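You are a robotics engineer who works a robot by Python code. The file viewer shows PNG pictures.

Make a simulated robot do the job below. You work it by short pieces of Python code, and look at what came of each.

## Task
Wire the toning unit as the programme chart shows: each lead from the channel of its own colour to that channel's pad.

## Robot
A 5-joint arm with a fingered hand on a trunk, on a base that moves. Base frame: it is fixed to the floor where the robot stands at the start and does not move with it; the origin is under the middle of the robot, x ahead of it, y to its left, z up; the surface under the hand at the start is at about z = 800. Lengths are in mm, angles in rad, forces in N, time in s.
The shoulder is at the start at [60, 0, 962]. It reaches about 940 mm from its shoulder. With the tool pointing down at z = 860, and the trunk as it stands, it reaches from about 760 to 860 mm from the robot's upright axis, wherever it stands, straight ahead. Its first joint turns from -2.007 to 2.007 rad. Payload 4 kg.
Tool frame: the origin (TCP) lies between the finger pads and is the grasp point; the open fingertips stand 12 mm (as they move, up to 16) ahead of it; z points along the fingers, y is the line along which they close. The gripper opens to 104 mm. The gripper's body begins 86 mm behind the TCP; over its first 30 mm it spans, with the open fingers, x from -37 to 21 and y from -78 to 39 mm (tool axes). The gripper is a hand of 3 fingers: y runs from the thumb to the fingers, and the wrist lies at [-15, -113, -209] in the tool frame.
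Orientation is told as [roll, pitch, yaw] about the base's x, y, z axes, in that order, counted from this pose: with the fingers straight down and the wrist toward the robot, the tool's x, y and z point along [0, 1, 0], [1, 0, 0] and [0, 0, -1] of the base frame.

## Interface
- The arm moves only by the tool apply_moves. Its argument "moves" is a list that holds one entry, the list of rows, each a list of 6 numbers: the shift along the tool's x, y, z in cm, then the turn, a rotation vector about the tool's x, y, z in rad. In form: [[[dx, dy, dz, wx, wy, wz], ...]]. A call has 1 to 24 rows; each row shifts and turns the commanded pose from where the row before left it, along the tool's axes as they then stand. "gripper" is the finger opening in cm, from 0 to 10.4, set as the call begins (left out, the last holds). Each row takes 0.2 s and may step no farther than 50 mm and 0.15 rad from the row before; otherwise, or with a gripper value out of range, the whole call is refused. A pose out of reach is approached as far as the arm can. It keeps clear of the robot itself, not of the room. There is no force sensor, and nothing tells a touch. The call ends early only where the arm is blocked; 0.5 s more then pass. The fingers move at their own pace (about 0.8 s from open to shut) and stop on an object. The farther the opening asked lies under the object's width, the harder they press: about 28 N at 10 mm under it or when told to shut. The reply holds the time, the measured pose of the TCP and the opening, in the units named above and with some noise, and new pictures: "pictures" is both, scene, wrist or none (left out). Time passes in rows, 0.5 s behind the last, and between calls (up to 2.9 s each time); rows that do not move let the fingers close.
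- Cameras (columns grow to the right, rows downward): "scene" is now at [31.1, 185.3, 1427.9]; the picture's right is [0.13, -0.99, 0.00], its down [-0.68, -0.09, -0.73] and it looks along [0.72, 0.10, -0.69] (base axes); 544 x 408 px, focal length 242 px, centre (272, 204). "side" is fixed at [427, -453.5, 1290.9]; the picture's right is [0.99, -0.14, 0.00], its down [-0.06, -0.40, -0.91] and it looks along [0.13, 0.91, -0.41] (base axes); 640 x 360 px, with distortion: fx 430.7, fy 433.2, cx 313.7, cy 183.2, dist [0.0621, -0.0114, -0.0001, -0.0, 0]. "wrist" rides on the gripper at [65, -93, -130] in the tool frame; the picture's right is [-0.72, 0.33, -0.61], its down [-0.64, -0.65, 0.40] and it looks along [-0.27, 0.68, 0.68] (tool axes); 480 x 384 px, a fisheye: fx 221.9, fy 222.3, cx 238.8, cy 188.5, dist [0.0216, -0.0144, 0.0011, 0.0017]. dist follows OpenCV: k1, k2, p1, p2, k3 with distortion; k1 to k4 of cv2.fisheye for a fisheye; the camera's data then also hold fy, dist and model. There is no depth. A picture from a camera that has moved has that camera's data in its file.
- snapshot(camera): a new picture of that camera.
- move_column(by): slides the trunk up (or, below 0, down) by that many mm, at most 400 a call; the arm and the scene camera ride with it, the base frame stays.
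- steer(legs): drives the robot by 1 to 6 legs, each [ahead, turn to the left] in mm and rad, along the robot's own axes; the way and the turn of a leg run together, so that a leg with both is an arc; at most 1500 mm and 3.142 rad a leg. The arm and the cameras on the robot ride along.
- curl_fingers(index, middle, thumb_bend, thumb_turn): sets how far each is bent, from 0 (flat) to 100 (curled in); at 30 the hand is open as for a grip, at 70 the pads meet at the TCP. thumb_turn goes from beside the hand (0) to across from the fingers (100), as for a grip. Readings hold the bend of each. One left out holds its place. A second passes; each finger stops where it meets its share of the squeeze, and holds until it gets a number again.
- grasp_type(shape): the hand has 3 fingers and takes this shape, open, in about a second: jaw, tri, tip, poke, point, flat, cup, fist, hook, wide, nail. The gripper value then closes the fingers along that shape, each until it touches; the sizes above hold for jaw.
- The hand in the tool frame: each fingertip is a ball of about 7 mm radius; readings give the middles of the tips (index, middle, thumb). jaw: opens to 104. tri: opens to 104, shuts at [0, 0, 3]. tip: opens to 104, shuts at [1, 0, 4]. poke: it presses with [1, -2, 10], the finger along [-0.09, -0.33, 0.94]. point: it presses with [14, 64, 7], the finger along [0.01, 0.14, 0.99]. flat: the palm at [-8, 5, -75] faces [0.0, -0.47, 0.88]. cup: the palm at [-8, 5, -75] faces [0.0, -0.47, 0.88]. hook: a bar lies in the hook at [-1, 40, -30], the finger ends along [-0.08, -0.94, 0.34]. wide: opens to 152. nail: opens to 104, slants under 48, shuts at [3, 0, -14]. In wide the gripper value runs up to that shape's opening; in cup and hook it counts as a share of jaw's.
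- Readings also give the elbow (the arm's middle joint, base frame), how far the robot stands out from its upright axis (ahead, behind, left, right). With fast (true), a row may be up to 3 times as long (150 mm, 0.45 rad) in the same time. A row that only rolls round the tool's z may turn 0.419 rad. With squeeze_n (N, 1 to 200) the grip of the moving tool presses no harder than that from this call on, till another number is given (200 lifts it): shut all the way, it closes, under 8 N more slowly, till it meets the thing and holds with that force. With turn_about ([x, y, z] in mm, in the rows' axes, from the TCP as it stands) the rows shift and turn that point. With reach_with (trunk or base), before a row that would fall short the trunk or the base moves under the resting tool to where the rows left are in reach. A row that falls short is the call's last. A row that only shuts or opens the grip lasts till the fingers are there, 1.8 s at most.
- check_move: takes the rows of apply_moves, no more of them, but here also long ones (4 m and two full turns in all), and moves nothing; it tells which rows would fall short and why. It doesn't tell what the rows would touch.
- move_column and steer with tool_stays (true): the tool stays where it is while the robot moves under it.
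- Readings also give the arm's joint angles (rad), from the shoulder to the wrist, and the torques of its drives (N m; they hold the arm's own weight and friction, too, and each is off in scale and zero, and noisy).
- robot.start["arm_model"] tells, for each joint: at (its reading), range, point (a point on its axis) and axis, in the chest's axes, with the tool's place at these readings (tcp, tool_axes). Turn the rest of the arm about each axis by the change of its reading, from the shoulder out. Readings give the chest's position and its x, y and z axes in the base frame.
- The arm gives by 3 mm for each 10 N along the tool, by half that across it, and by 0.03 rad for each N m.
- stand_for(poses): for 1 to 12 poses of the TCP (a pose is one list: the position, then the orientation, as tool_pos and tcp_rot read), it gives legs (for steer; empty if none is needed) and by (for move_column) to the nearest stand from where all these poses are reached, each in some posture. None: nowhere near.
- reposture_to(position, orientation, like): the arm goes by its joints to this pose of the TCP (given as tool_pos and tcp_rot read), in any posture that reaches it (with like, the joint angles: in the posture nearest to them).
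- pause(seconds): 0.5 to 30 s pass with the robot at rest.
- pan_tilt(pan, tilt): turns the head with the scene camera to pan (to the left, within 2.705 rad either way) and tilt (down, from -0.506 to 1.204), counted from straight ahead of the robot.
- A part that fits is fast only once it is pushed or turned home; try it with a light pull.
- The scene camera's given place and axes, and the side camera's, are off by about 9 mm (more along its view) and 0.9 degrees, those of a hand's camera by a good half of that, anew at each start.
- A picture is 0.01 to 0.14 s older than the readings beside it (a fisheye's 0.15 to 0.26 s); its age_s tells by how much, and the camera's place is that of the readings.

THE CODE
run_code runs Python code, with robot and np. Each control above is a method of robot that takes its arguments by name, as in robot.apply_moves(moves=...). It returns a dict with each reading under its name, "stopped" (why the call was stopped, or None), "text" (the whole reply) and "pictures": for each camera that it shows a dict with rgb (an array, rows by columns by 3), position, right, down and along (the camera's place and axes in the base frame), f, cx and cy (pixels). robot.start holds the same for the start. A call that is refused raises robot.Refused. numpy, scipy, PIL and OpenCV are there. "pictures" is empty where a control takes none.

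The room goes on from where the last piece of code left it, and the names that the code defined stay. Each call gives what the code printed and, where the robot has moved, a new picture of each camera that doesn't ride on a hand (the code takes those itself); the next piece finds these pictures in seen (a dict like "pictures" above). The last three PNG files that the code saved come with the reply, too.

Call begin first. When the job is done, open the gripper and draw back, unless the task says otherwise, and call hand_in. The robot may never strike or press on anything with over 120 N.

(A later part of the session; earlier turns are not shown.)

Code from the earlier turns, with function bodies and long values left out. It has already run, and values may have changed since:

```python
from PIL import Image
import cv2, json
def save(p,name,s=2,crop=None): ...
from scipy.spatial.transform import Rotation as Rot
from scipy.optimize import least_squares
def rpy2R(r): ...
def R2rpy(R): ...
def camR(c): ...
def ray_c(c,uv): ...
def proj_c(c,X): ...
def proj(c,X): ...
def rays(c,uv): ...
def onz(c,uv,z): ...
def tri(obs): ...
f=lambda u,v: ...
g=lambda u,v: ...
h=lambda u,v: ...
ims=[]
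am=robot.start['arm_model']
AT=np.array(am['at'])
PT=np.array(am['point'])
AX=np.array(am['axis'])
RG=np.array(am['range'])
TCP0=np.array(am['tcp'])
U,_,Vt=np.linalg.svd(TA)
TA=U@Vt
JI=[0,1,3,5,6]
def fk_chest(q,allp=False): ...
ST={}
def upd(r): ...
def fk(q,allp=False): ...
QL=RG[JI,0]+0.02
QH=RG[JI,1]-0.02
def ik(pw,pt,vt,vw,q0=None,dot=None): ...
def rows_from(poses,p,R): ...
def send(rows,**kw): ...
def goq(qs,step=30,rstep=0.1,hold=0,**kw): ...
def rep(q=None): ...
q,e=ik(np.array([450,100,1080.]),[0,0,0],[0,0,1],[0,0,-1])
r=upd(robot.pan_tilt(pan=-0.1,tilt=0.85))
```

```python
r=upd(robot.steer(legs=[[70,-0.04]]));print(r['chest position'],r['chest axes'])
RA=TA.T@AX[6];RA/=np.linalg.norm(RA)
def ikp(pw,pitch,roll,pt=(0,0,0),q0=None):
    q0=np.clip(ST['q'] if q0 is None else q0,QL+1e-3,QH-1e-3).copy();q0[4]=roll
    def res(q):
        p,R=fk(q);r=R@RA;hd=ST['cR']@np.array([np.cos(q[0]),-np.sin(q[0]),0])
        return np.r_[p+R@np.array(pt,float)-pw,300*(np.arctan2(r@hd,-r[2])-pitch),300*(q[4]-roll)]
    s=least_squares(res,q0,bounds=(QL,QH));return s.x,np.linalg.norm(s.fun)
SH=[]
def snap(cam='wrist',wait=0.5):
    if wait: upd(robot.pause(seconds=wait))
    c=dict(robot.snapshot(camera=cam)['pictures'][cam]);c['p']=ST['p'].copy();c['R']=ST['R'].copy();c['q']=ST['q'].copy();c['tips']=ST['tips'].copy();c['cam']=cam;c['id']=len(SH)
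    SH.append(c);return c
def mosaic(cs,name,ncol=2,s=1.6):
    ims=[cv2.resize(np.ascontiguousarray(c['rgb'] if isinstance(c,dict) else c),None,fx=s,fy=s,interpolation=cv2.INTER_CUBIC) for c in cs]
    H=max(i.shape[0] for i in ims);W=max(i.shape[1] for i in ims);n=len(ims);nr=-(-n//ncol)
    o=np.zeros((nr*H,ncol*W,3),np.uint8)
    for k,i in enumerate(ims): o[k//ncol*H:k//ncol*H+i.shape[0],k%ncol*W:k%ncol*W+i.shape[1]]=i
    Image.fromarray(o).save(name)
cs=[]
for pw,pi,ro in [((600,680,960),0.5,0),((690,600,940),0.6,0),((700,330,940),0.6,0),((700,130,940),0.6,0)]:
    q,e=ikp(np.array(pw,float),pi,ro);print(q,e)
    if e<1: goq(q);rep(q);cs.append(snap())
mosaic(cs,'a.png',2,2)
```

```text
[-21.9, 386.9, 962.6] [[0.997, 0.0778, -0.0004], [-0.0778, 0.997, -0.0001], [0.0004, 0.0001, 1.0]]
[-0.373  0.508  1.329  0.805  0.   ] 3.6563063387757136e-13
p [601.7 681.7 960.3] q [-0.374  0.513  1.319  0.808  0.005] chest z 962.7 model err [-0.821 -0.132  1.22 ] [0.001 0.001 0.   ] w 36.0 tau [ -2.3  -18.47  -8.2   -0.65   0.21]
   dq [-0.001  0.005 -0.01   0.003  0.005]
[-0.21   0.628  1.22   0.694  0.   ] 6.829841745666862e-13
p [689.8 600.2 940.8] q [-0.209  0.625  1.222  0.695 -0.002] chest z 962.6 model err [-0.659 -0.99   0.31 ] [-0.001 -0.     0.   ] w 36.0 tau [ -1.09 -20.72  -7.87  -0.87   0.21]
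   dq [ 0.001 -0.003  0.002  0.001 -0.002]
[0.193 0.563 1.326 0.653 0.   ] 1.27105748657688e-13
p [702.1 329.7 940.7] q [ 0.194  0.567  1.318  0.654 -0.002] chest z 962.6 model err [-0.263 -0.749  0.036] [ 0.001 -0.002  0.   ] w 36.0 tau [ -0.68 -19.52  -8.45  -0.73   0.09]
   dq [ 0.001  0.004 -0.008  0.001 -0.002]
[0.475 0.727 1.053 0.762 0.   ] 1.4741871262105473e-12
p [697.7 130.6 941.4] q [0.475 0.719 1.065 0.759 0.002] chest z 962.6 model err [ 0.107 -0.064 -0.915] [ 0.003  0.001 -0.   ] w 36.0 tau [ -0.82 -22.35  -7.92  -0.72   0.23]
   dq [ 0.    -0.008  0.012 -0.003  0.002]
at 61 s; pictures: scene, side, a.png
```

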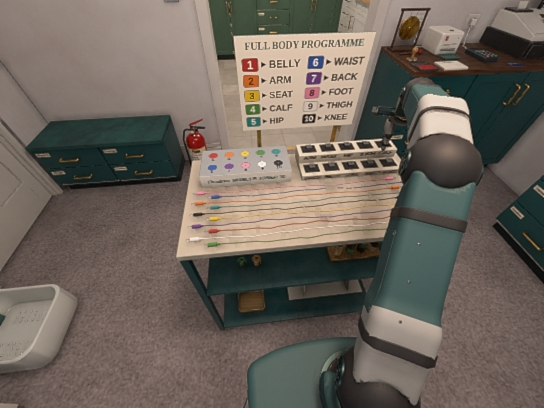

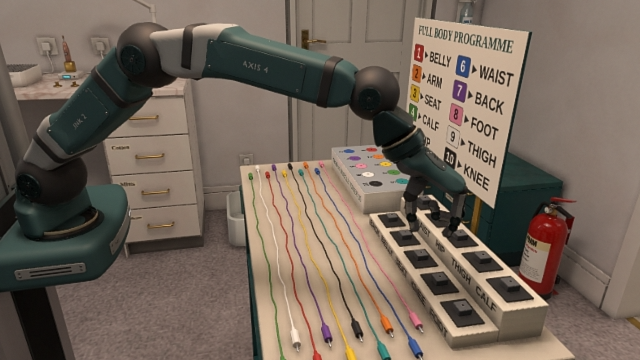

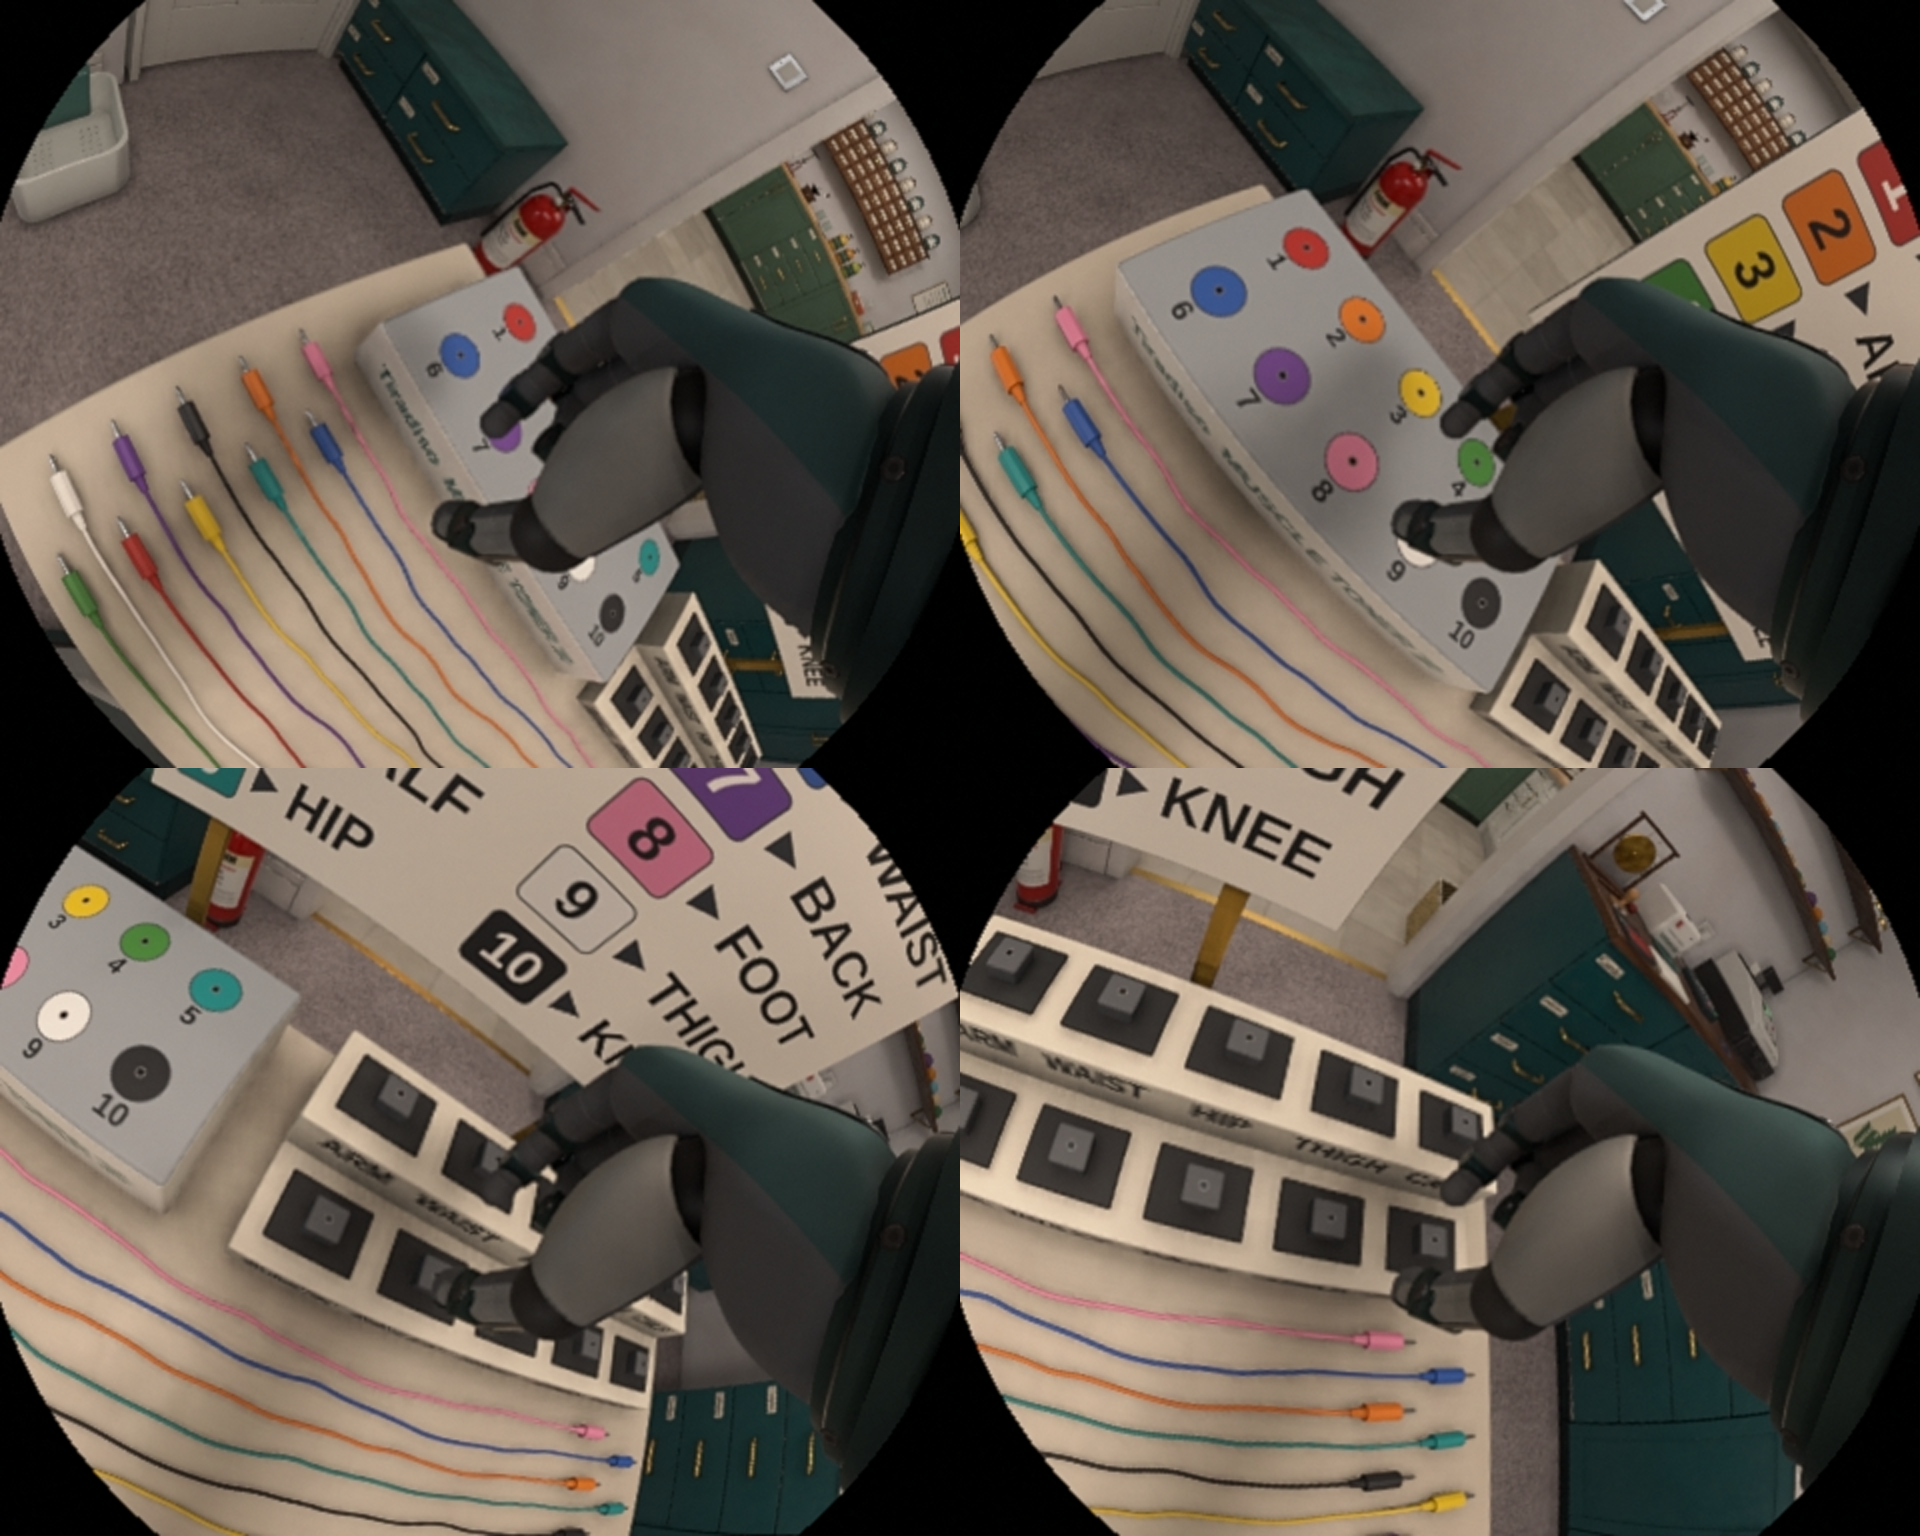

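```python
HAND=np.array([(0,22,3,8),(0,-22,3,8),(3,30,-18,10),(5,45,-45,11),(5,40,-85,14),(-12,45,-45,11),(-10,15,-32,10),(-14,40,-85,14),(0,-32,-20,11),(0,-45,-50,15),(0,-45,-100,22),(-8,0,-110,32),(-15,-50,-128,46),(-15,-80,-165,50),(-15,-113,-209,55),(68,-101,-138,24)],float)
CH0=np.array([835,661.,0]);CH1=np.array([865,221.,0])
def chart_clear(p,R):
    X=p+HAND[:,:3]@R.T;u=(CH1-CH0)/np.linalg.norm(CH1-CH0);L=np.linalg.norm(CH1-CH0);n=np.array([u[1],-u[0],0])
    a=(X-CH0)@u;d=(X-CH0)@n
    return (np.sqrt(d**2+np.maximum(0,np.maximum(-a,a-L))**2+np.maximum(0,895-X[:,2])**2)-HAND[:,3]).min()
def lowest(p,R): return ((p+HAND[:,:3]@R.T)[:,2]-HAND[:,3]).min()
def pathcheck(q1,q0=None):
    q0=ST['q'] if q0 is None else q0
    ps=[fk(q0+(q1-q0)*t) for t in np.linspace(0,1,25)]
    return min(chart_clear(*x) for x in ps),min(lowest(*x) for x in ps)
cs=[]
for pw,pi,ro in [((760,60,900),0.6,0),((770,170,905),0.9,-0.8),((740,280,900),0.9,0.8),((730,230,890),0.5,-0.3),((740,400,900),1.0,-0.9),((730,480,900),0.6,0),((740,560,900),1.0,0.9),((740,620,900),1.0,-0.9),((740,700,900),0.6,0),((730,690,900),1.0,0.9),((720,540,910),0.4,0.4),((750,130,900),1.0,0.9)]:
    q,e=ikp(np.array(pw,float),pi,ro);pc=pathcheck(q);print(q,round(e,2),pc)
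    if e<1 and pc[0]>30 and pc[1]>872:
        goq(q);cs.append(snap());print('  err',ST['p']-pw,ST['cp'][2],cs[-1]['id'])
mosaic(cs[:6],'a.png',3,1.35);mosaic(cs[6:],'b.png',3,1.35)
```

```text
[0.527 1.246 0.215 1.066 0.001] 7.34 (np.float64(145.34358004360448), np.float64(887.0837919739464))
[ 0.352  0.762  1.208  0.272 -0.8  ] 0.0 (np.float64(53.342346645868204), np.float64(893.1638863908676))
  err [ 0.8 -1.9 -1.7] 962.6 4
[0.285 0.588 1.575 0.078 0.8  ] 0.0 (np.float64(54.17604565982202), np.float64(877.772442160852))
  err [-0.1 -1.3 -0.4] 962.6 5
[ 0.312  0.842  0.963  0.837 -0.3  ] 0.0 (np.float64(65.22735605043312), np.float64(874.4559192451475))
  err [-1.6  2.7  0.4] 962.6 6
[ 0.039  0.559  1.629 -0.047 -0.9  ] 0.0 (np.float64(55.55081864202559), np.float64(875.4115190876049))
  err [-0.1 -0.4  0.9] 962.6 7
[-0.028  0.702  1.211  0.629  0.   ] 0.0 (np.float64(57.927796540606764), np.float64(880.6746718751924))
  err [ 0.8  0.8 -0.9] 962.6 8
[-0.107  0.605  1.616 -0.079  0.9  ] 0.0 (np.float64(53.536197708372484), np.float64(878.6722890329428))
  err [-0.4 -1.4  0.2] 962.6 9
[-0.262  0.656  1.463  0.022 -0.9  ] 0.0 (np.float64(68.13222962331496), np.float64(871.0832105510668))
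[-0.317  1.007  0.664  0.871  0.   ] 0.0 (np.float64(21.164951285917475), np.float64(881.5873790814105))
[-0.281  0.689  1.469 -0.016  0.9  ] 0.0 (np.float64(62.584095104421365), np.float64(887.7272471845702))
  err [0.2 0.9 1.3] 962.6 10
[-0.097  0.828  0.925  0.989  0.4  ] 0.0 (np.float64(42.595825020936445), np.float64(881.789497023906))
  err [-2.3  0.4 -1.3] 962.6 11
[ 0.478  0.702  1.445 -0.006  0.9  ] 0.0 (np.float64(35.492519685300685), np.float64(880.9150170208818))
  err [-0.1 -1.5  0.8] 962.6 12
at 88 s; pictures: scene, side, a.png, b.png
```

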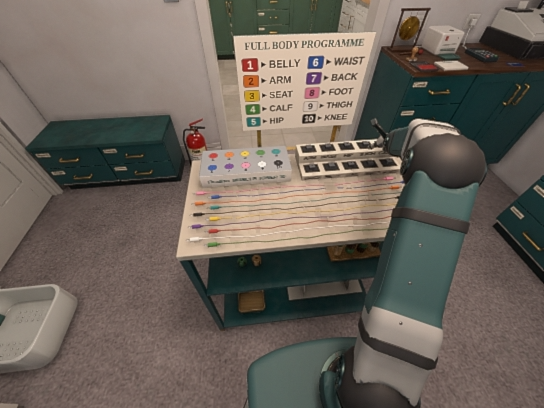

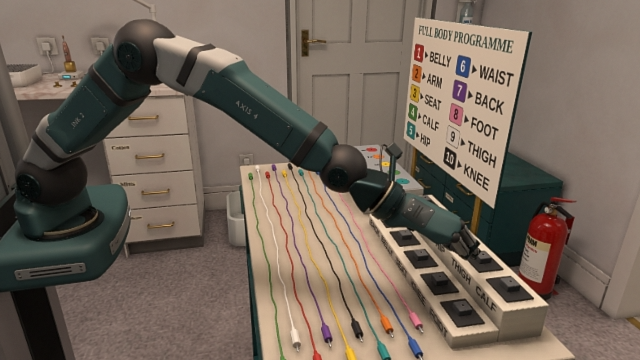

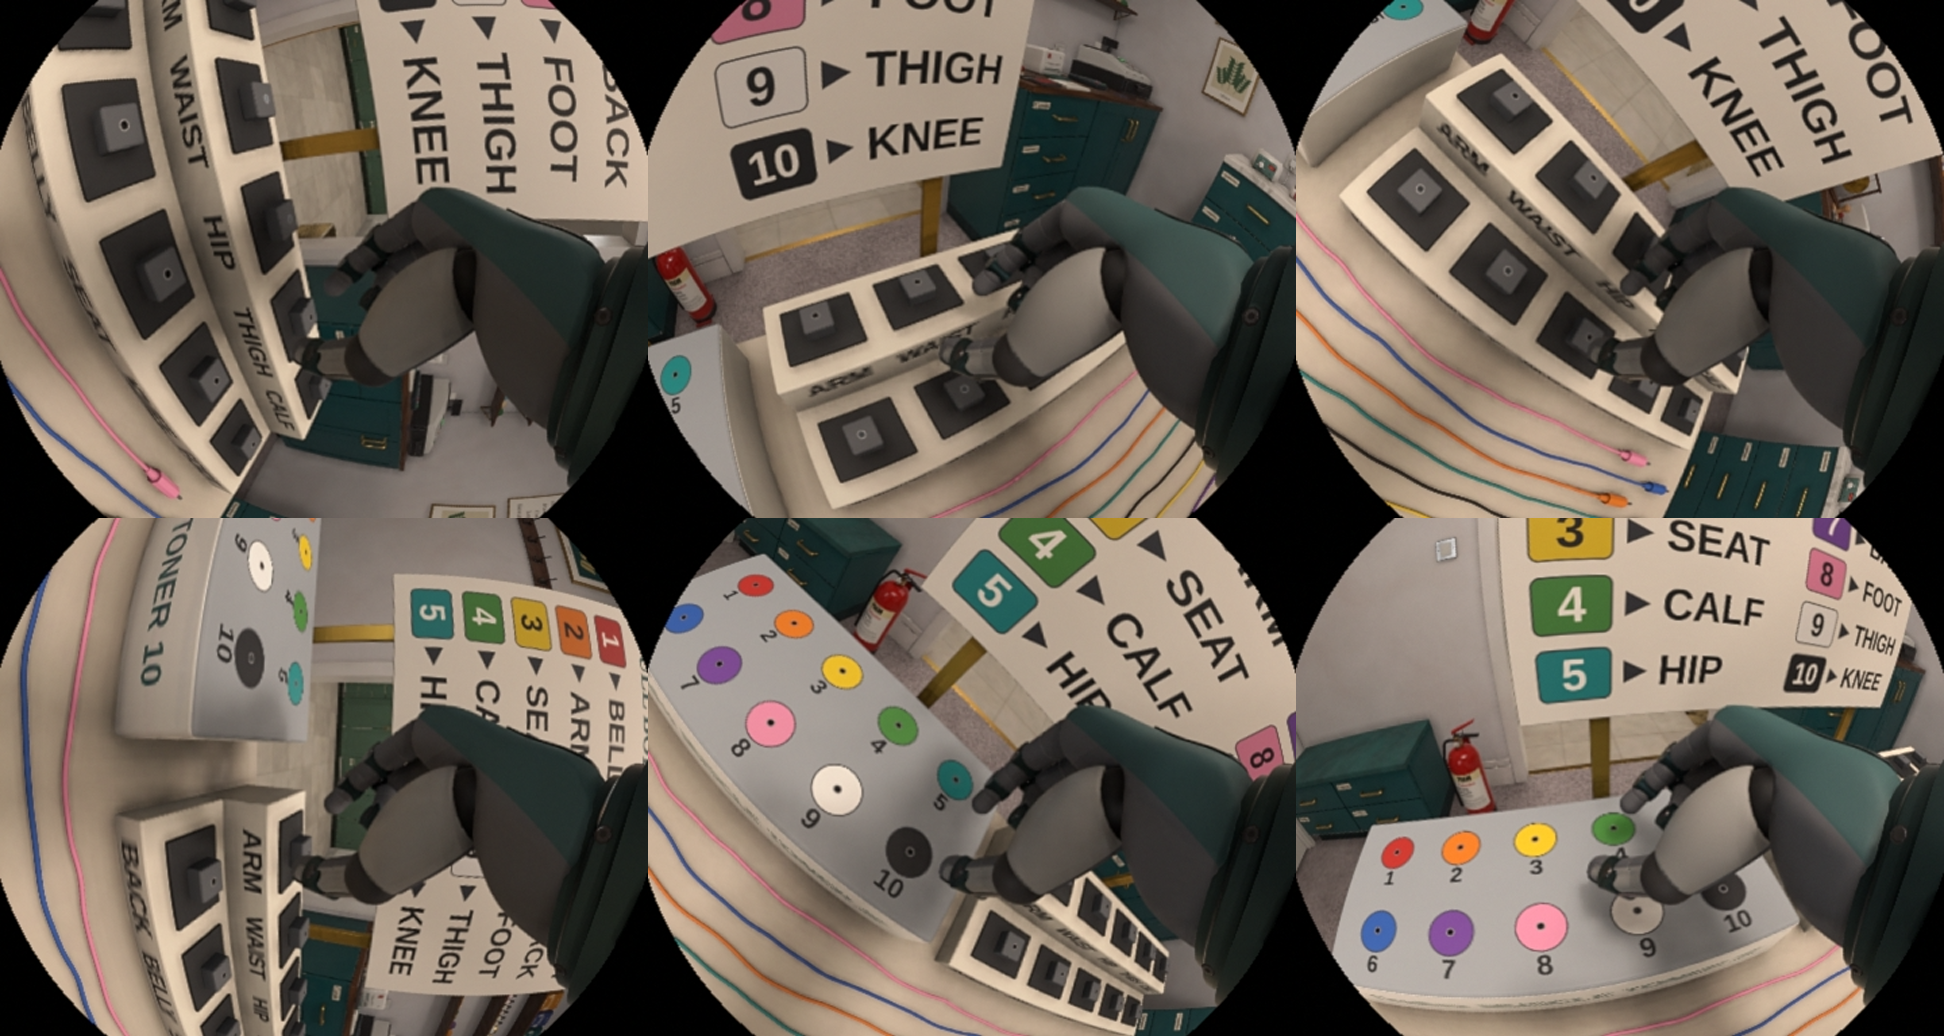

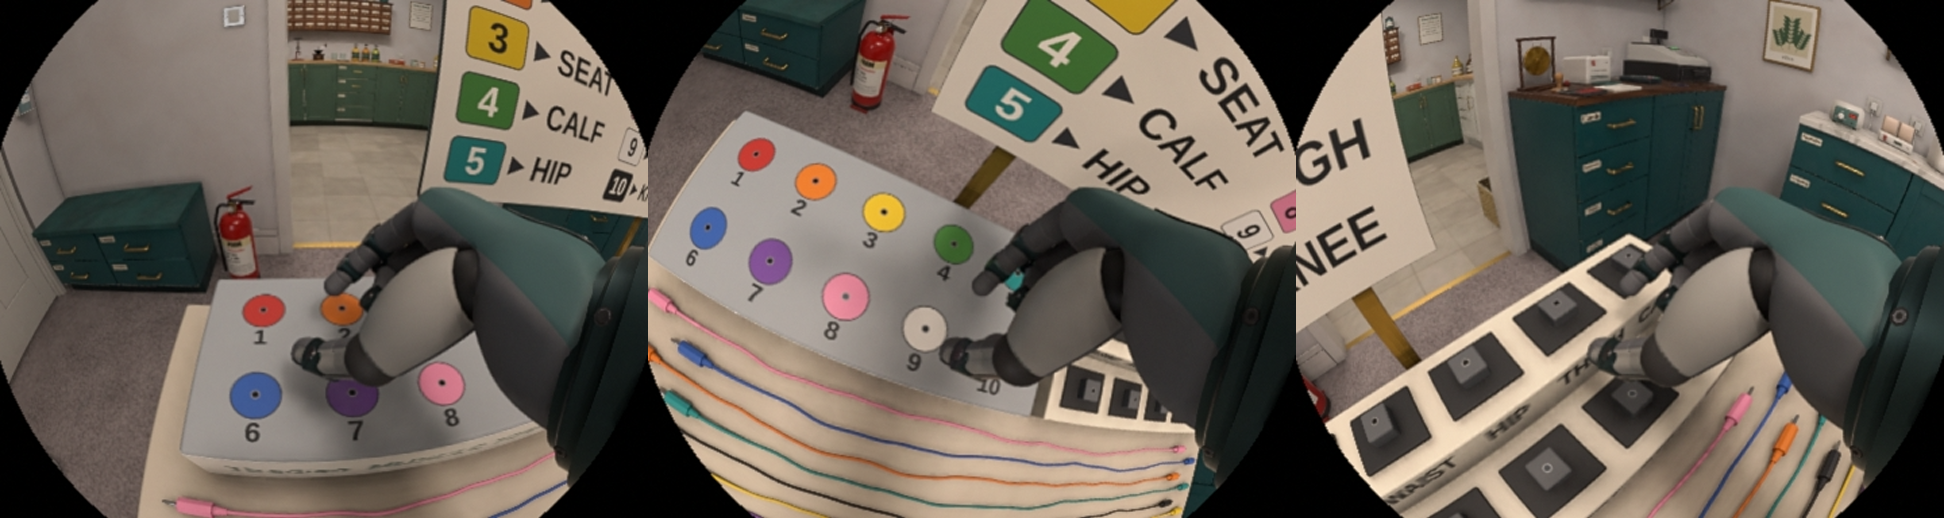

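```python
for c in SH[:13:2]:
    print(c['id'],c['R'].T@(c['position']-c['p']),Rot.from_matrix(c['R'].T@camR(c)).as_rotvec()*1000)
lab={0:(2,0,0,dict(red=(519,322),blue=(460,355),teal=(649,557),black=(612,612))),
1:(2,960,0,dict(red=(1306,247),orange=(1362,319),yellow=(1420,392),green=(1477,462),blue=(1219,290),purple=(1282,375),pink=(1352,461),black=(1482,603))),
2:(2,0,768,dict(yellow=(86,900),green=(145,941),teal=(215,989),white=(63,1015),black=(140,1072),ARM=(401,1094),BACK=(329,1218))),
3:(2,960,768,dict(ARM=(1010,952),WAIST=(1123,991),HIP=(1249,1037),THIGH=(1368,1083),CALF=(1465,1122),BELLY=(1071,1145),SEAT=(1203,1185),KNEE=(1330,1217),FOOT=(1435,1239))),
4:(1.35,0,0,dict(BELLY=(124,125),SEAT=(168,273),KNEE=(216,380),WAIST=(266,98))),
5:(1.35,648,0,dict(teal=(676,374),ARM=(816,315),WAIST=(917,281),BACK=(862,435),BELLY=(965,389))),
6:(1.35,1296,0,dict(ARM=(1514,96),WAIST=(1594,178),BACK=(1420,188),BELLY=(1508,270),SEAT=(1589,338))),
7:(1.35,0,518,dict(black=(251,658),white=(262,565),BACK=(214,881))),
8:(1.35,648,518,dict(red=(755,585),orange=(794,623),yellow=(842,671),green=(898,725),teal=(955,779),blue=(683,617),purple=(719,664),pink=(771,722),white=(837,789),black=(909,852))),
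9:(1.35,1296,518,dict(red=(1397,852),orange=(1460,847),yellow=(1535,839),green=(1613,828),blue=(1378,930),purple=(1450,932),pink=(1541,926),white=(1637,911))),
10:(1.35,0,0,dict(red=(263,310),blue=(255,395),pink=(442,383),orange=(341,308))),
11:(1.35,648,0,dict(red=(756,154),orange=(815,181),yellow=(884,212),green=(954,243),blue=(708,227),purple=(770,261),pink=(846,296),white=(925,328))),
12:(1.35,1296,0,dict(WAIST=(1375,421),HIP=(1466,363),THIGH=(1557,303),KNEE=(1547,468),FOOT=(1632,394)))}
from scipy import ndimage as ndi
def refine_hole(c,uv,rad=2.0):
    g=c['rgb'].astype(float).max(2)
    L=ndi.gaussian_laplace(g,1.1)
    xs=np.arange(-rad,rad+.01,0.1);X,Y=np.meshgrid(xs+uv[0],xs+uv[1])
    x0,y0=int(uv[0])-10,int(uv[1])-10
    if x0<0 or y0<0 or x0>458 or y0>362: return np.array(uv),0
    V=ndi.map_coordinates(L[y0:y0+21,x0:x0+21],[Y-y0,X-x0],order=3)
    i=np.unravel_index(V.argmax(),V.shape);edge=min(i)==0 or max(i)==len(xs)-1
    return np.array([X[i],Y[i]]),(0 if edge else V[i])
OBS=[]
for i,(s,ox,oy,d) in lab.items():
    for n,(u,v) in d.items():
        uv=np.array([(u-ox+.5)/s-.5,(v-oy+.5)/s-.5]);uv2,sc_=refine_hole(SH[i],uv)
        if sc_>0: OBS.append((i,n,uv2))
        else: print('drop',i,n)
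CT0=np.mean([c['R'].T@(c['position']-c['p']) for c in SH],0);CR0=Rot.from_matrix([c['R'].T@camR(c) for c in SH]).mean().as_matrix()
def BA(OBS,sp=0.3,sr=0.001,intr=False,verbose=True):
    names=sorted({o[1] for o in OBS});ids=sorted({o[0] for o in OBS})
    X0=[]
    for n in names:
        ob=[(SH[i],uv) for i,m,uv in OBS if m==n]
        X0.append(tri(ob) if len(ob)>1 else onz(ob[0][0],ob[0][1],850)[0])
    X0=np.array(X0);N=len(names)
    by={i:([names.index(m) for j,m,uv in OBS if j==i],np.array([uv for j,m,uv in OBS if j==i])) for i in ids}
    def res(x,parts=False):
        ct=CT0+x[:3];cr=CR0@Rot.from_rotvec(x[3:6]).as_matrix();X=X0+x[7:7+3*N].reshape(-1,3);D=x[7+3*N:].reshape(-1,6);o=[]
        for k,i in enumerate(ids):
            c=SH[i];R=Rot.from_rotvec(D[k,3:]).as_matrix()@c['R'];p=c['p']+D[k,:3]
            cc=dict(c);cc['f']=c['f']*(1+x[6]);cc['fy']=c['fy']*(1+x[6])
            o.append((proj_c(cc,(X[by[i][0]]-(p+R@ct))@(R@cr))-by[i][1]).ravel())
        o=np.concatenate(o)
        if parts: return o,ct,cr,X,D
        return np.r_[o/0.2,x[:3]/5,x[3:6]/0.01,x[6]/(0.01 if intr else 1e-5),(D[:,:3]/sp).ravel(),(D[:,3:]/sr).ravel(),x[7:7+3*N]/30]
    s=least_squares(res,np.zeros(7+3*N+6*len(ids)),x_scale='jac',loss='soft_l1',f_scale=2)
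    o,ct,cr,X,D=res(s.x,True)
    if verbose:
        sd=np.sqrt(np.diag(np.linalg.inv(s.jac.T@s.jac)))
        print('rms',o.std(),'max',abs(o).max(),'cam',s.x[:3],s.x[3:7]*1000,'sd',sd[:3],sd[3:7]*1000,'D',D[:,:3].std(0),D[:,3:].std(0)*1000,'cost',s.cost)
    return dict(zip(names,X)),ct,cr,dict(zip(ids,D))
S,CT,CR,D=BA(OBS,intr=True)
S,CT,CR,D=BA(OBS)
for n in 'red orange yellow green teal blue purple pink white black ARM WAIST HIP THIGH CALF BACK BELLY SEAT KNEE FOOT'.split(): print(n,S[n])
for i in D: print(i,D[i][:3],D[i][3:]*1000)
mosaic([SH[8]['rgb'][160:290,110:260],SH[6]['rgb'][100:230,50:200],SH[1]['rgb'][130:260,0:150],SH[3]['rgb'][250:380,150:300]],'a.png',2,6)
```

```text
0 [  65.762  -91.652 -130.763] [-680.685  834.65  2346.99 ]
2 [  64.893  -92.895 -130.183] [-677.406  838.393 2344.188]
4 [  64.214  -92.695 -131.662] [-676.632  837.541 2345.691]
6 [  64.561  -92.457 -131.187] [-676.416  836.705 2344.988]
8 [  65.53   -93.394 -130.247] [-679.126  836.918 2345.835]
10 [  65.995  -92.022 -129.669] [-679.655  838.296 2345.018]
12 [  66.344  -92.123 -130.144] [-677.695  834.255 2346.045]
drop 0 black
drop 4 WAIST
rms 3.0568008014764287 max 30.490538075864407 cam [ 3.942 -0.043 -0.25 ] [-13.989  -6.75  -10.301  -3.628] sd [0.343 0.612 0.63 ] [1.732 1.361 1.122 2.413] D [1.881 4.715 0.421] [9.062 0.396 2.603] cost 1015.4341763429601
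rms 3.09122529434143 max 30.673317452504023 cam [ 4.046 -0.601 -0.877] [-13.91   -7.288 -10.32   -0.   ] sd [0.335 0.483 0.482] [1.733 1.31  1.11  0.01 ] D [1.853 4.609 0.413] [9.176 0.382 2.432] cost 1016.5767455752898
red [765.079 737.171 860.57 ]
orange [768.803 677.136 860.995]
yellow [772.665 617.257 860.982]
green [776.473 557.609 861.141]
teal [779.765 498.039 861.77 ]
blue [695.026 732.278 861.467]
purple [698.968 672.513 861.5  ]
pink [702.672 612.518 862.393]
white [706.45  552.531 862.413]
black [710.397 493.266 862.344]
ARM [788.443 370.272 876.939]
WAIST [797.025 293.383 872.556]
HIP [873.157 213.724 777.247]
THIGH [968.816  50.629 666.06 ]
CALF [830.654  42.42  845.247]
BACK [713.048 365.46  842.522]
BELLY [716.909 290.143 846.061]
SEAT [721.696 215.217 845.087]
KNEE [694.574 184.316 888.805]
FOOT [676.007 168.933 990.765]
0 [0.03  0.217 0.084] [ 0.414 -0.219  0.206]
1 [-0.436 -0.34  -0.276] [-0.425  0.245  0.962]
2 [ 0.55  -0.358  0.866] [ 0.006 -0.842  0.05 ]
3 [-0.05   0.435 -0.818] [-1.495  0.288 -8.236]
4 [ 0.45   0.756 -0.341] [-0.978  0.601  0.675]
5 [ 0.454  1.54  -0.172] [-0.092  0.06  -0.169]
6 [-0.34  -0.416  0.23 ] [-0.273  0.061  0.932]
7 [-0.012  0.03   0.081] [ 0.248  0.049 -0.048]
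8 [-1.246 -0.323  0.137] [ 0.391 -0.077  0.492]
9 [ 0.477  0.665 -0.089] [ 0.071  0.293 -1.376]
10 [ 0.159 -0.089 -0.394] [ 0.13   0.197 -0.558]
11 [ 0.163 -0.144  0.265] [ 0.248 -0.245  0.226]
12 [ -6.713 -17.013   0.505] [34.231 -0.665  2.404]
at 88 s; pictures: a.png
```

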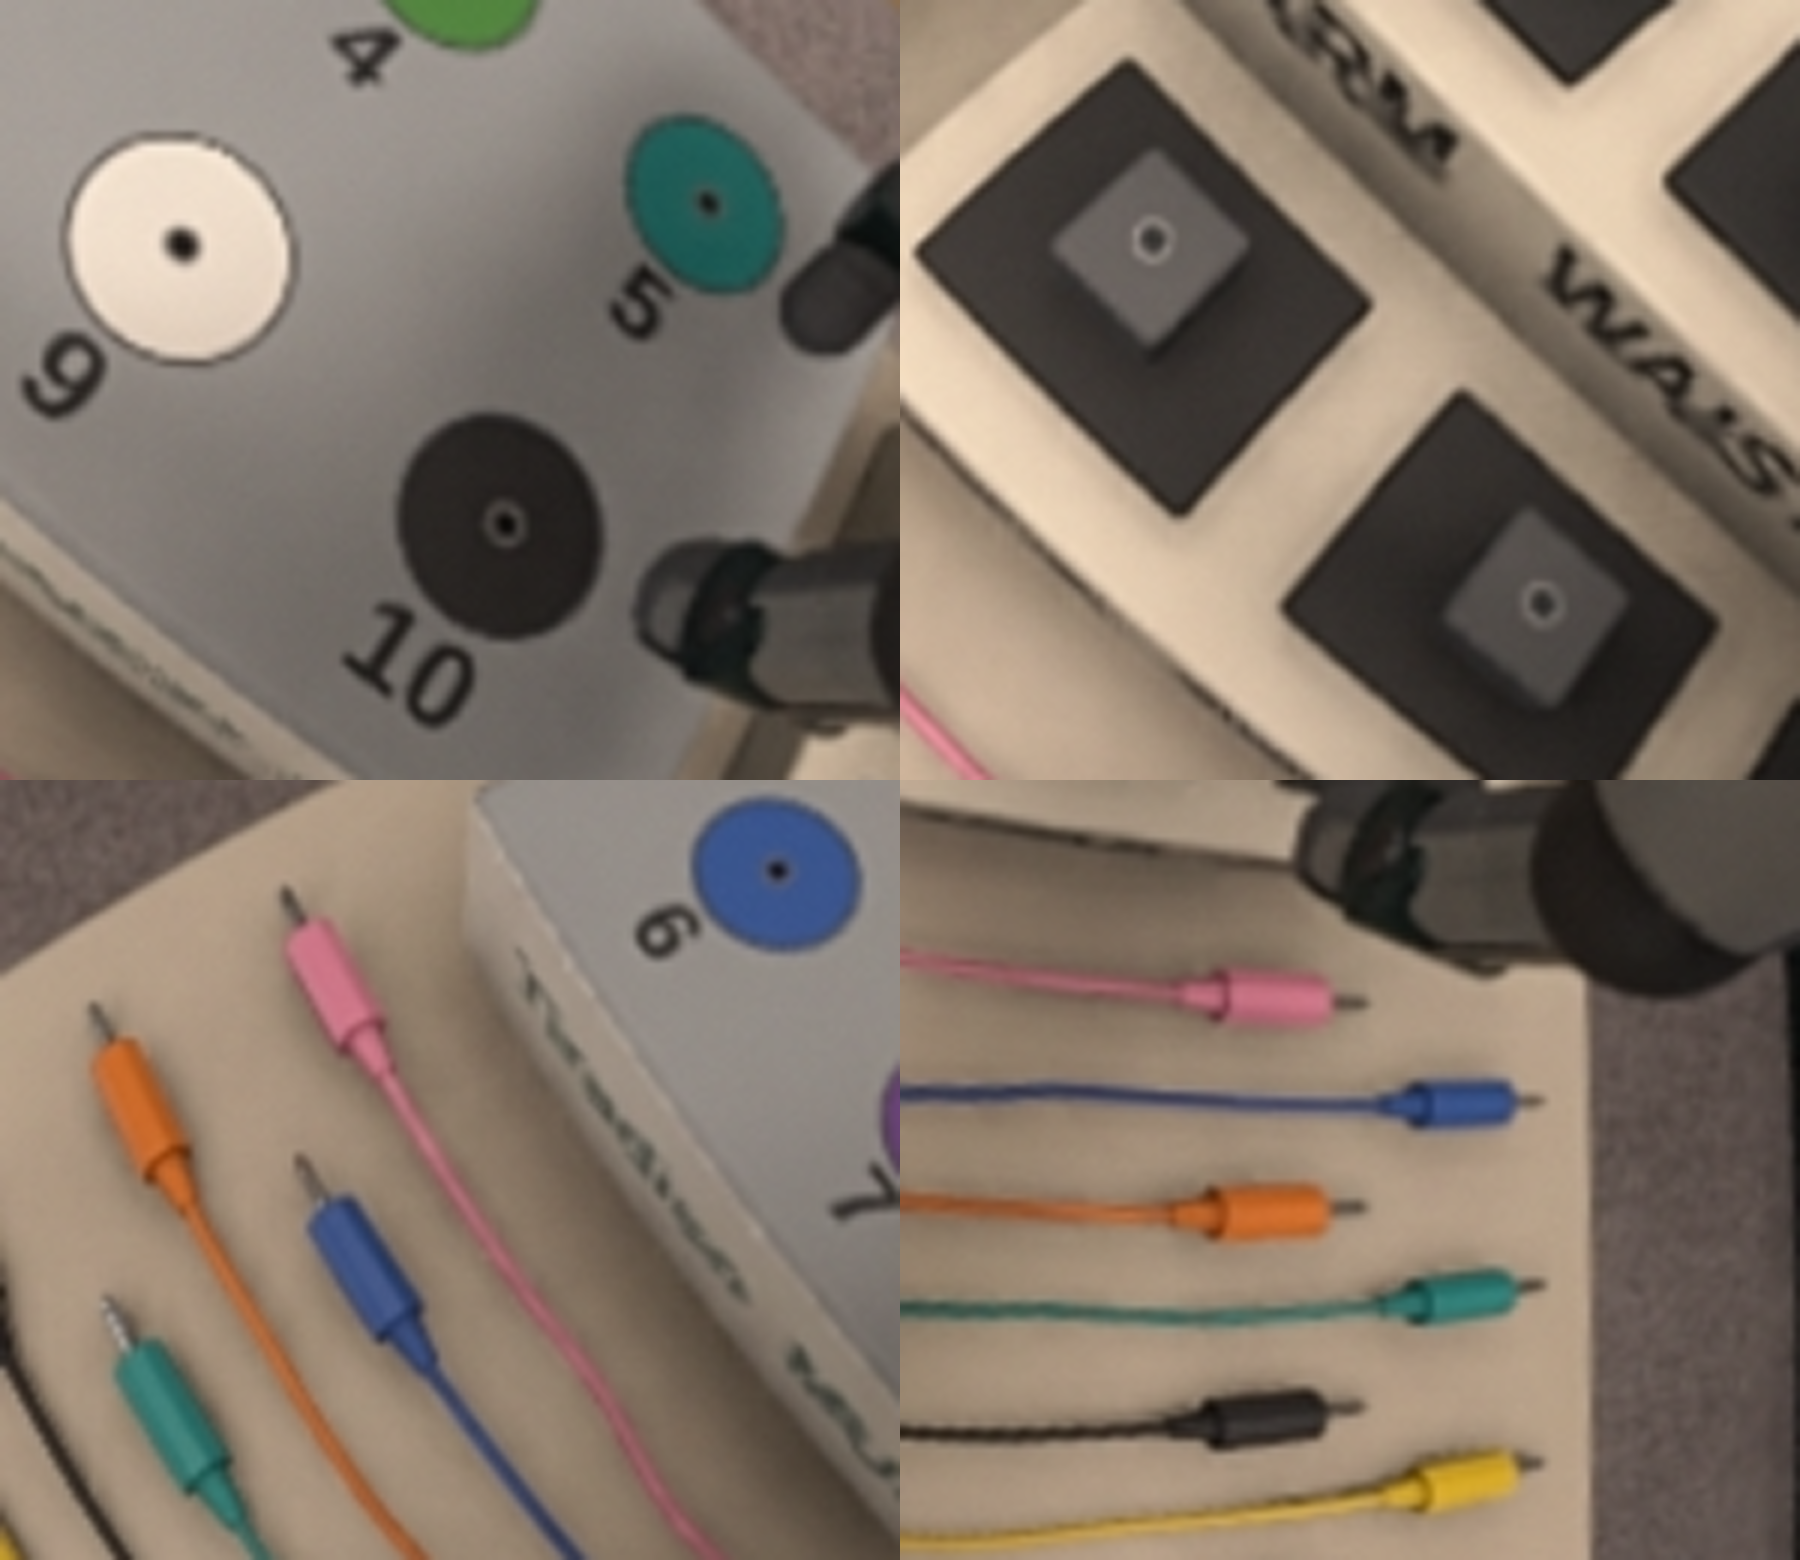

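```python
OBS=[(i,({'KNEE':'SEAT','FOOT':'KNEE'}.get(n,n) if i==12 else n),uv) for i,n,uv in OBS]
for c in SH: c['pr']=c['p'].copy();c['Rr']=c['R'].copy()
def orth(M): U,_,Vt=np.linalg.svd(M);return U@Vt
def campose(c):
    R=orth(camR(c))@CR0.T;return c['position']-R@CT0,R
for mode in('read','fk','cam'):
    for c in SH:
        c['p'],c['R']={'read':(c['pr'],c['Rr']),'cam':campose(c),'fk':fk(c['q'])}[mode]
    print(mode);S,CT,CR,D=BA(OBS,sp=0.01,sr=0.00003);S,CT,CR,D=BA(OBS)
for n in 'red orange yellow green teal blue purple pink white black ARM WAIST HIP THIGH CALF BACK BELLY SEAT KNEE FOOT'.split(): print(n,S[n])
for i in D: print(i,D[i][:3],D[i][3:]*1000, SH[i]['pr']-SH[i]['p'], fk(SH[i]['q'])[0]-SH[i]['p'])
```

```text
read
rms 0.4506280206634565 max 1.4465200106383804 cam [ 4.78  -3.072  0.532] [-7.628 -0.601 -5.36   0.   ] sd [0.211 0.255 0.205] [1.137 0.92  0.622 0.01 ] D [0.003 0.003 0.002] [0.002 0.002 0.004] cost 256.0454860998322
rms 0.0950958238574659 max 0.28287574748600264 cam [ 4.298 -2.753  0.334] [-6.999 -2.111 -6.348  0.   ] sd [0.304 0.423 0.436] [1.55  1.227 0.967 0.01 ] D [0.378 0.506 0.265] [0.353 0.214 0.52 ] cost 49.68687634616573
fk
rms 0.3637360097632247 max 1.5476455137855112 cam [ 4.129 -1.454  1.689] [-5.246  1.417 -5.422  0.   ] sd [0.186 0.197 0.178] [0.932 0.759 0.609 0.01 ] D [0.002 0.003 0.002] [0.003 0.002 0.002] cost 177.57046513722523
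rms 0.10541764117946398 max 0.46093385359341 cam [ 3.773 -1.756  1.181] [-5.435 -0.643 -6.534 -0.   ] sd [0.306 0.399 0.439] [1.547 1.214 0.954 0.01 ] D [0.261 0.416 0.333] [0.279 0.241 0.57 ] cost 47.0706268762467
cam
rms 0.3681915050065781 max 1.6145802912595002 cam [ 4.39  -2.845  2.063] [-0.129  3.759 -1.917  0.   ] sd [0.207 0.221 0.181] [0.919 0.836 0.561 0.01 ] D [0.002 0.002 0.001] [0.001 0.001 0.002] cost 172.43037371500444
rms 0.1107320726264309 max 0.5790965725402017 cam [ 4.255 -2.153  0.619] [-4.848 -1.302 -5.435 -0.   ] sd [0.32  0.413 0.446] [1.549 1.228 0.964 0.01 ] D [0.321 0.368 0.499] [0.469 0.3   0.366] cost 54.55034144636277
red [766.384 737.986 861.393]
orange [770.023 677.935 861.525]
yellow [773.897 617.938 861.124]
green [777.52  558.018 861.255]
teal [781.252 498.296 861.024]
blue [696.262 733.433 861.512]
purple [699.927 673.484 861.446]
pink [703.615 613.464 861.703]
white [707.159 553.133 861.78 ]
black [711.31  493.628 861.413]
ARM [788.986 370.677 877.121]
WAIST [794.585 294.657 876.295]
HIP [800.269 218.603 875.242]
THIGH [816.56  136.028 861.597]
CALF [833.055  42.783 846.878]
BACK [713.931 365.943 842.094]
BELLY [718.561 290.301 842.899]
SEAT [723.839 213.728 841.535]
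KNEE [728.998 137.579 841.093]
FOOT [731.436  66.399 847.282]
0 [-0.218  0.178 -0.181] [0.279 0.412 0.348] [-0.674 -0.461 -0.286] [-1.087 -0.025  0.712]
1 [ 0.384 -0.099  0.396] [-0.287 -0.549 -0.041] [0.841 0.525 0.423] [ 0.147 -0.288  0.615]
2 [ 0.418 -0.559  0.553] [ 0.286 -0.629 -0.725] [0.019 0.172 0.117] [-0.372  0.204  0.745]
3 [-0.293  0.127  0.23 ] [0.35  0.147 0.273] [-1.067  1.172  1.037] [-0.684  0.85   0.92 ]
4 [-0.076  0.085 -1.175] [-0.47  -0.248  0.159] [ 0.055  0.016 -1.479] [-1.11   0.145 -0.17 ]
5 [ 0.066 -0.035  0.885] [ 0.518 -0.163 -0.053] [-0.462 -1.906  1.65 ] [-0.558  0.119  3.143]
6 [-0.218 -0.154 -0.169] [-0.945  0.206  0.884] [-0.362  0.36  -0.728] [-0.618 -0.98   0.122]
7 [ 0.175  0.79  -0.224] [-0.104 -0.204 -0.096] [-0.587  0.867 -0.423] [-1.079  0.581  0.327]
8 [-0.338 -0.515  0.491] [ 1.043  0.153 -0.372] [ 0.734 -0.097  0.04 ] [-0.097  0.212  1.135]
9 [ 0.769  0.618 -0.166] [-0.015 -0.03   0.046] [ 0.923 -0.032 -1.222] [ 0.347 -0.29   0.57 ]
10 [-0.181 -0.239 -0.382] [-0.157  0.233  0.104] [-1.047 -0.525 -0.108] [-0.739 -0.948  0.247]
11 [-0.242 -0.125 -0.134] [-0.065  0.201  0.168] [-0.437 -0.127 -1.545] [ 0.155  0.164 -0.489]
12 [ 0.074  0.133 -0.139] [ 0.11   0.046 -0.205] [-1.049 -0.273 -0.434] [-0.505  0.897  0.987]
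at 88 s; pictures: none, as the robot has not moved
```

```python
def fuse(c):
    ps=[(c['pr'],c['Rr']),campose(c),c['fk']]
    c['p']=np.mean([x[0] for x in ps],0);c['R']=Rot.from_matrix([x[1] for x in ps]).mean().as_matrix()
for c in SH: c['fk']=fk(c['q']);fuse(c)
def snap(cam='wrist',wait=0.5):
    if wait: upd(robot.pause(seconds=wait))
    c=dict(robot.snapshot(camera=cam)['pictures'][cam]);c['p']=ST['p'].copy();c['R']=ST['R'].copy();c['pr']=c['p'];c['Rr']=c['R'];c['q']=ST['q'].copy();c['tips']=ST['tips'].copy();c['cam']=cam;c['id']=len(SH);c['fk']=fk(c['q']);c['tau']=ST['tau'].copy()
    if cam=='wrist': fuse(c)
    SH.append(c);return c
S,CT,CR,D=BA(OBS,sp=0.01,sr=0.00003);S,CT,CR,D=BA(OBS)
def cal(c,d=None):
    """calibrated wrist camera dict"""
    p,R=c['p'],c['R']
    if d is not None: p=p+d[:3];R=Rot.from_rotvec(d[3:]).as_matrix()@R
    o=dict(c);M=R@CR;o['position']=p+R@CT;o['right'],o['down'],o['along']=M.T;return o
cs=[]
for pw,pi,ro in [((640,60,890),0.6,0),((570,20,860),0.7,0),((470,30,860),0.7,0.3),((500,100,860),0.5,-0.3),((620,50,850),1.0,0.7),((480,700,860),0.6,0),((560,720,860),0.7,0.4),((600,760,850),0.9,0.8),((460,770,850),0.9,0.8)]:
    q,e=ikp(np.array(pw,float),pi,ro);pc=pathcheck(q);print(q,round(e,2),pc)
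    if e<1 and pc[0]>30 and pc[1]>820:
        if pw==(640,60,890):
            goq(ikp(np.array([730,120,950.]),0.8,0.5)[0])
        if pw==(480,700,860):
            goq([ikp(np.array([560,80,920.]),0.8,0.4)[0],ikp(np.array([480,700,900.]),0.6,0.)[0]])
        goq(q);cs.append(snap());print('  err',ST['p']-pw,ST['cp'][2],cs[-1]['id'])
mosaic(cs[:5],'a.png',3,1.35);mosaic(cs[5:],'b.png',2,2)
```

```text
rms 0.29000506213059934 max 1.0792915173832682 cam [ 4.375 -2.478  1.409] [-4.124  1.338 -4.25   0.   ] sd [0.184 0.206 0.175] [0.91 0.77 0.55 0.01] D [0.002 0.002 0.001] [0.002 0.001 0.002] cost 120.63976352697551
rms 0.09577729645748478 max 0.3525808812798843 cam [ 4.134 -2.245  0.699] [-5.842 -1.347 -6.173 -0.   ] sd [0.3   0.393 0.426] [1.517 1.196 0.936 0.01 ] D [0.253 0.316 0.275] [0.29  0.218 0.414] cost 36.447359845542906
[0.602 0.675 1.285 0.582 0.   ] 0.0 (np.float64(134.14616448937812), np.float64(874.7607844374405))
  err [-1.2 -0.8 -0.7] 962.6 13
[ 0.71   0.554  1.615  0.272 -0.   ] 0.0 (np.float64(244.50183588394958), np.float64(847.812023616196))
  err [-0.9  1.8  1.3] 962.6 14
[0.818 0.335 1.977 0.129 0.3  ] 0.0 (np.float64(328.6931295875855), np.float64(848.3715706546449))
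  err [ 0.  -1.5 -1.4] 962.6 15
[ 0.647  0.376  1.829  0.437 -0.3  ] 0.0 (np.float64(318.4289352301549), np.float64(844.8050441318416))
  err [-0.8  0.6 -1.6] 962.6 16
[ 0.658  0.579  1.815 -0.252  0.7  ] 0.0 (np.float64(290.7588820346909), np.float64(830.386294625903))
  err [1.4 1.5 3.4] 962.6 17
[-0.504  0.314  1.957  0.271  0.   ] 0.0 (np.float64(153.8241829365267), np.float64(838.3347759272316))
  err [-0.2  0.6  0. ] 962.6 18
[-0.439  0.463  1.782  0.196  0.4  ] 0.0 (np.float64(218.2043908085812), np.float64(848.7985584749662))
  err [-2.1 -2.7 -0.2] 961.8 19
[-0.451  0.57   1.772 -0.1    0.8  ] 0.0 (np.float64(193.27254908390756), np.float64(838.1687398151724))
  err [0.5 2.4 0.8] 961.8 20
[-0.592  0.339  2.163 -0.261  0.8  ] 0.0 (np.float64(191.1297355156799), np.float64(837.9408091512041))
  err [ 1.   0.1 -0.1] 961.8 21
at 115 s; pictures: scene, side, a.png, b.png
```

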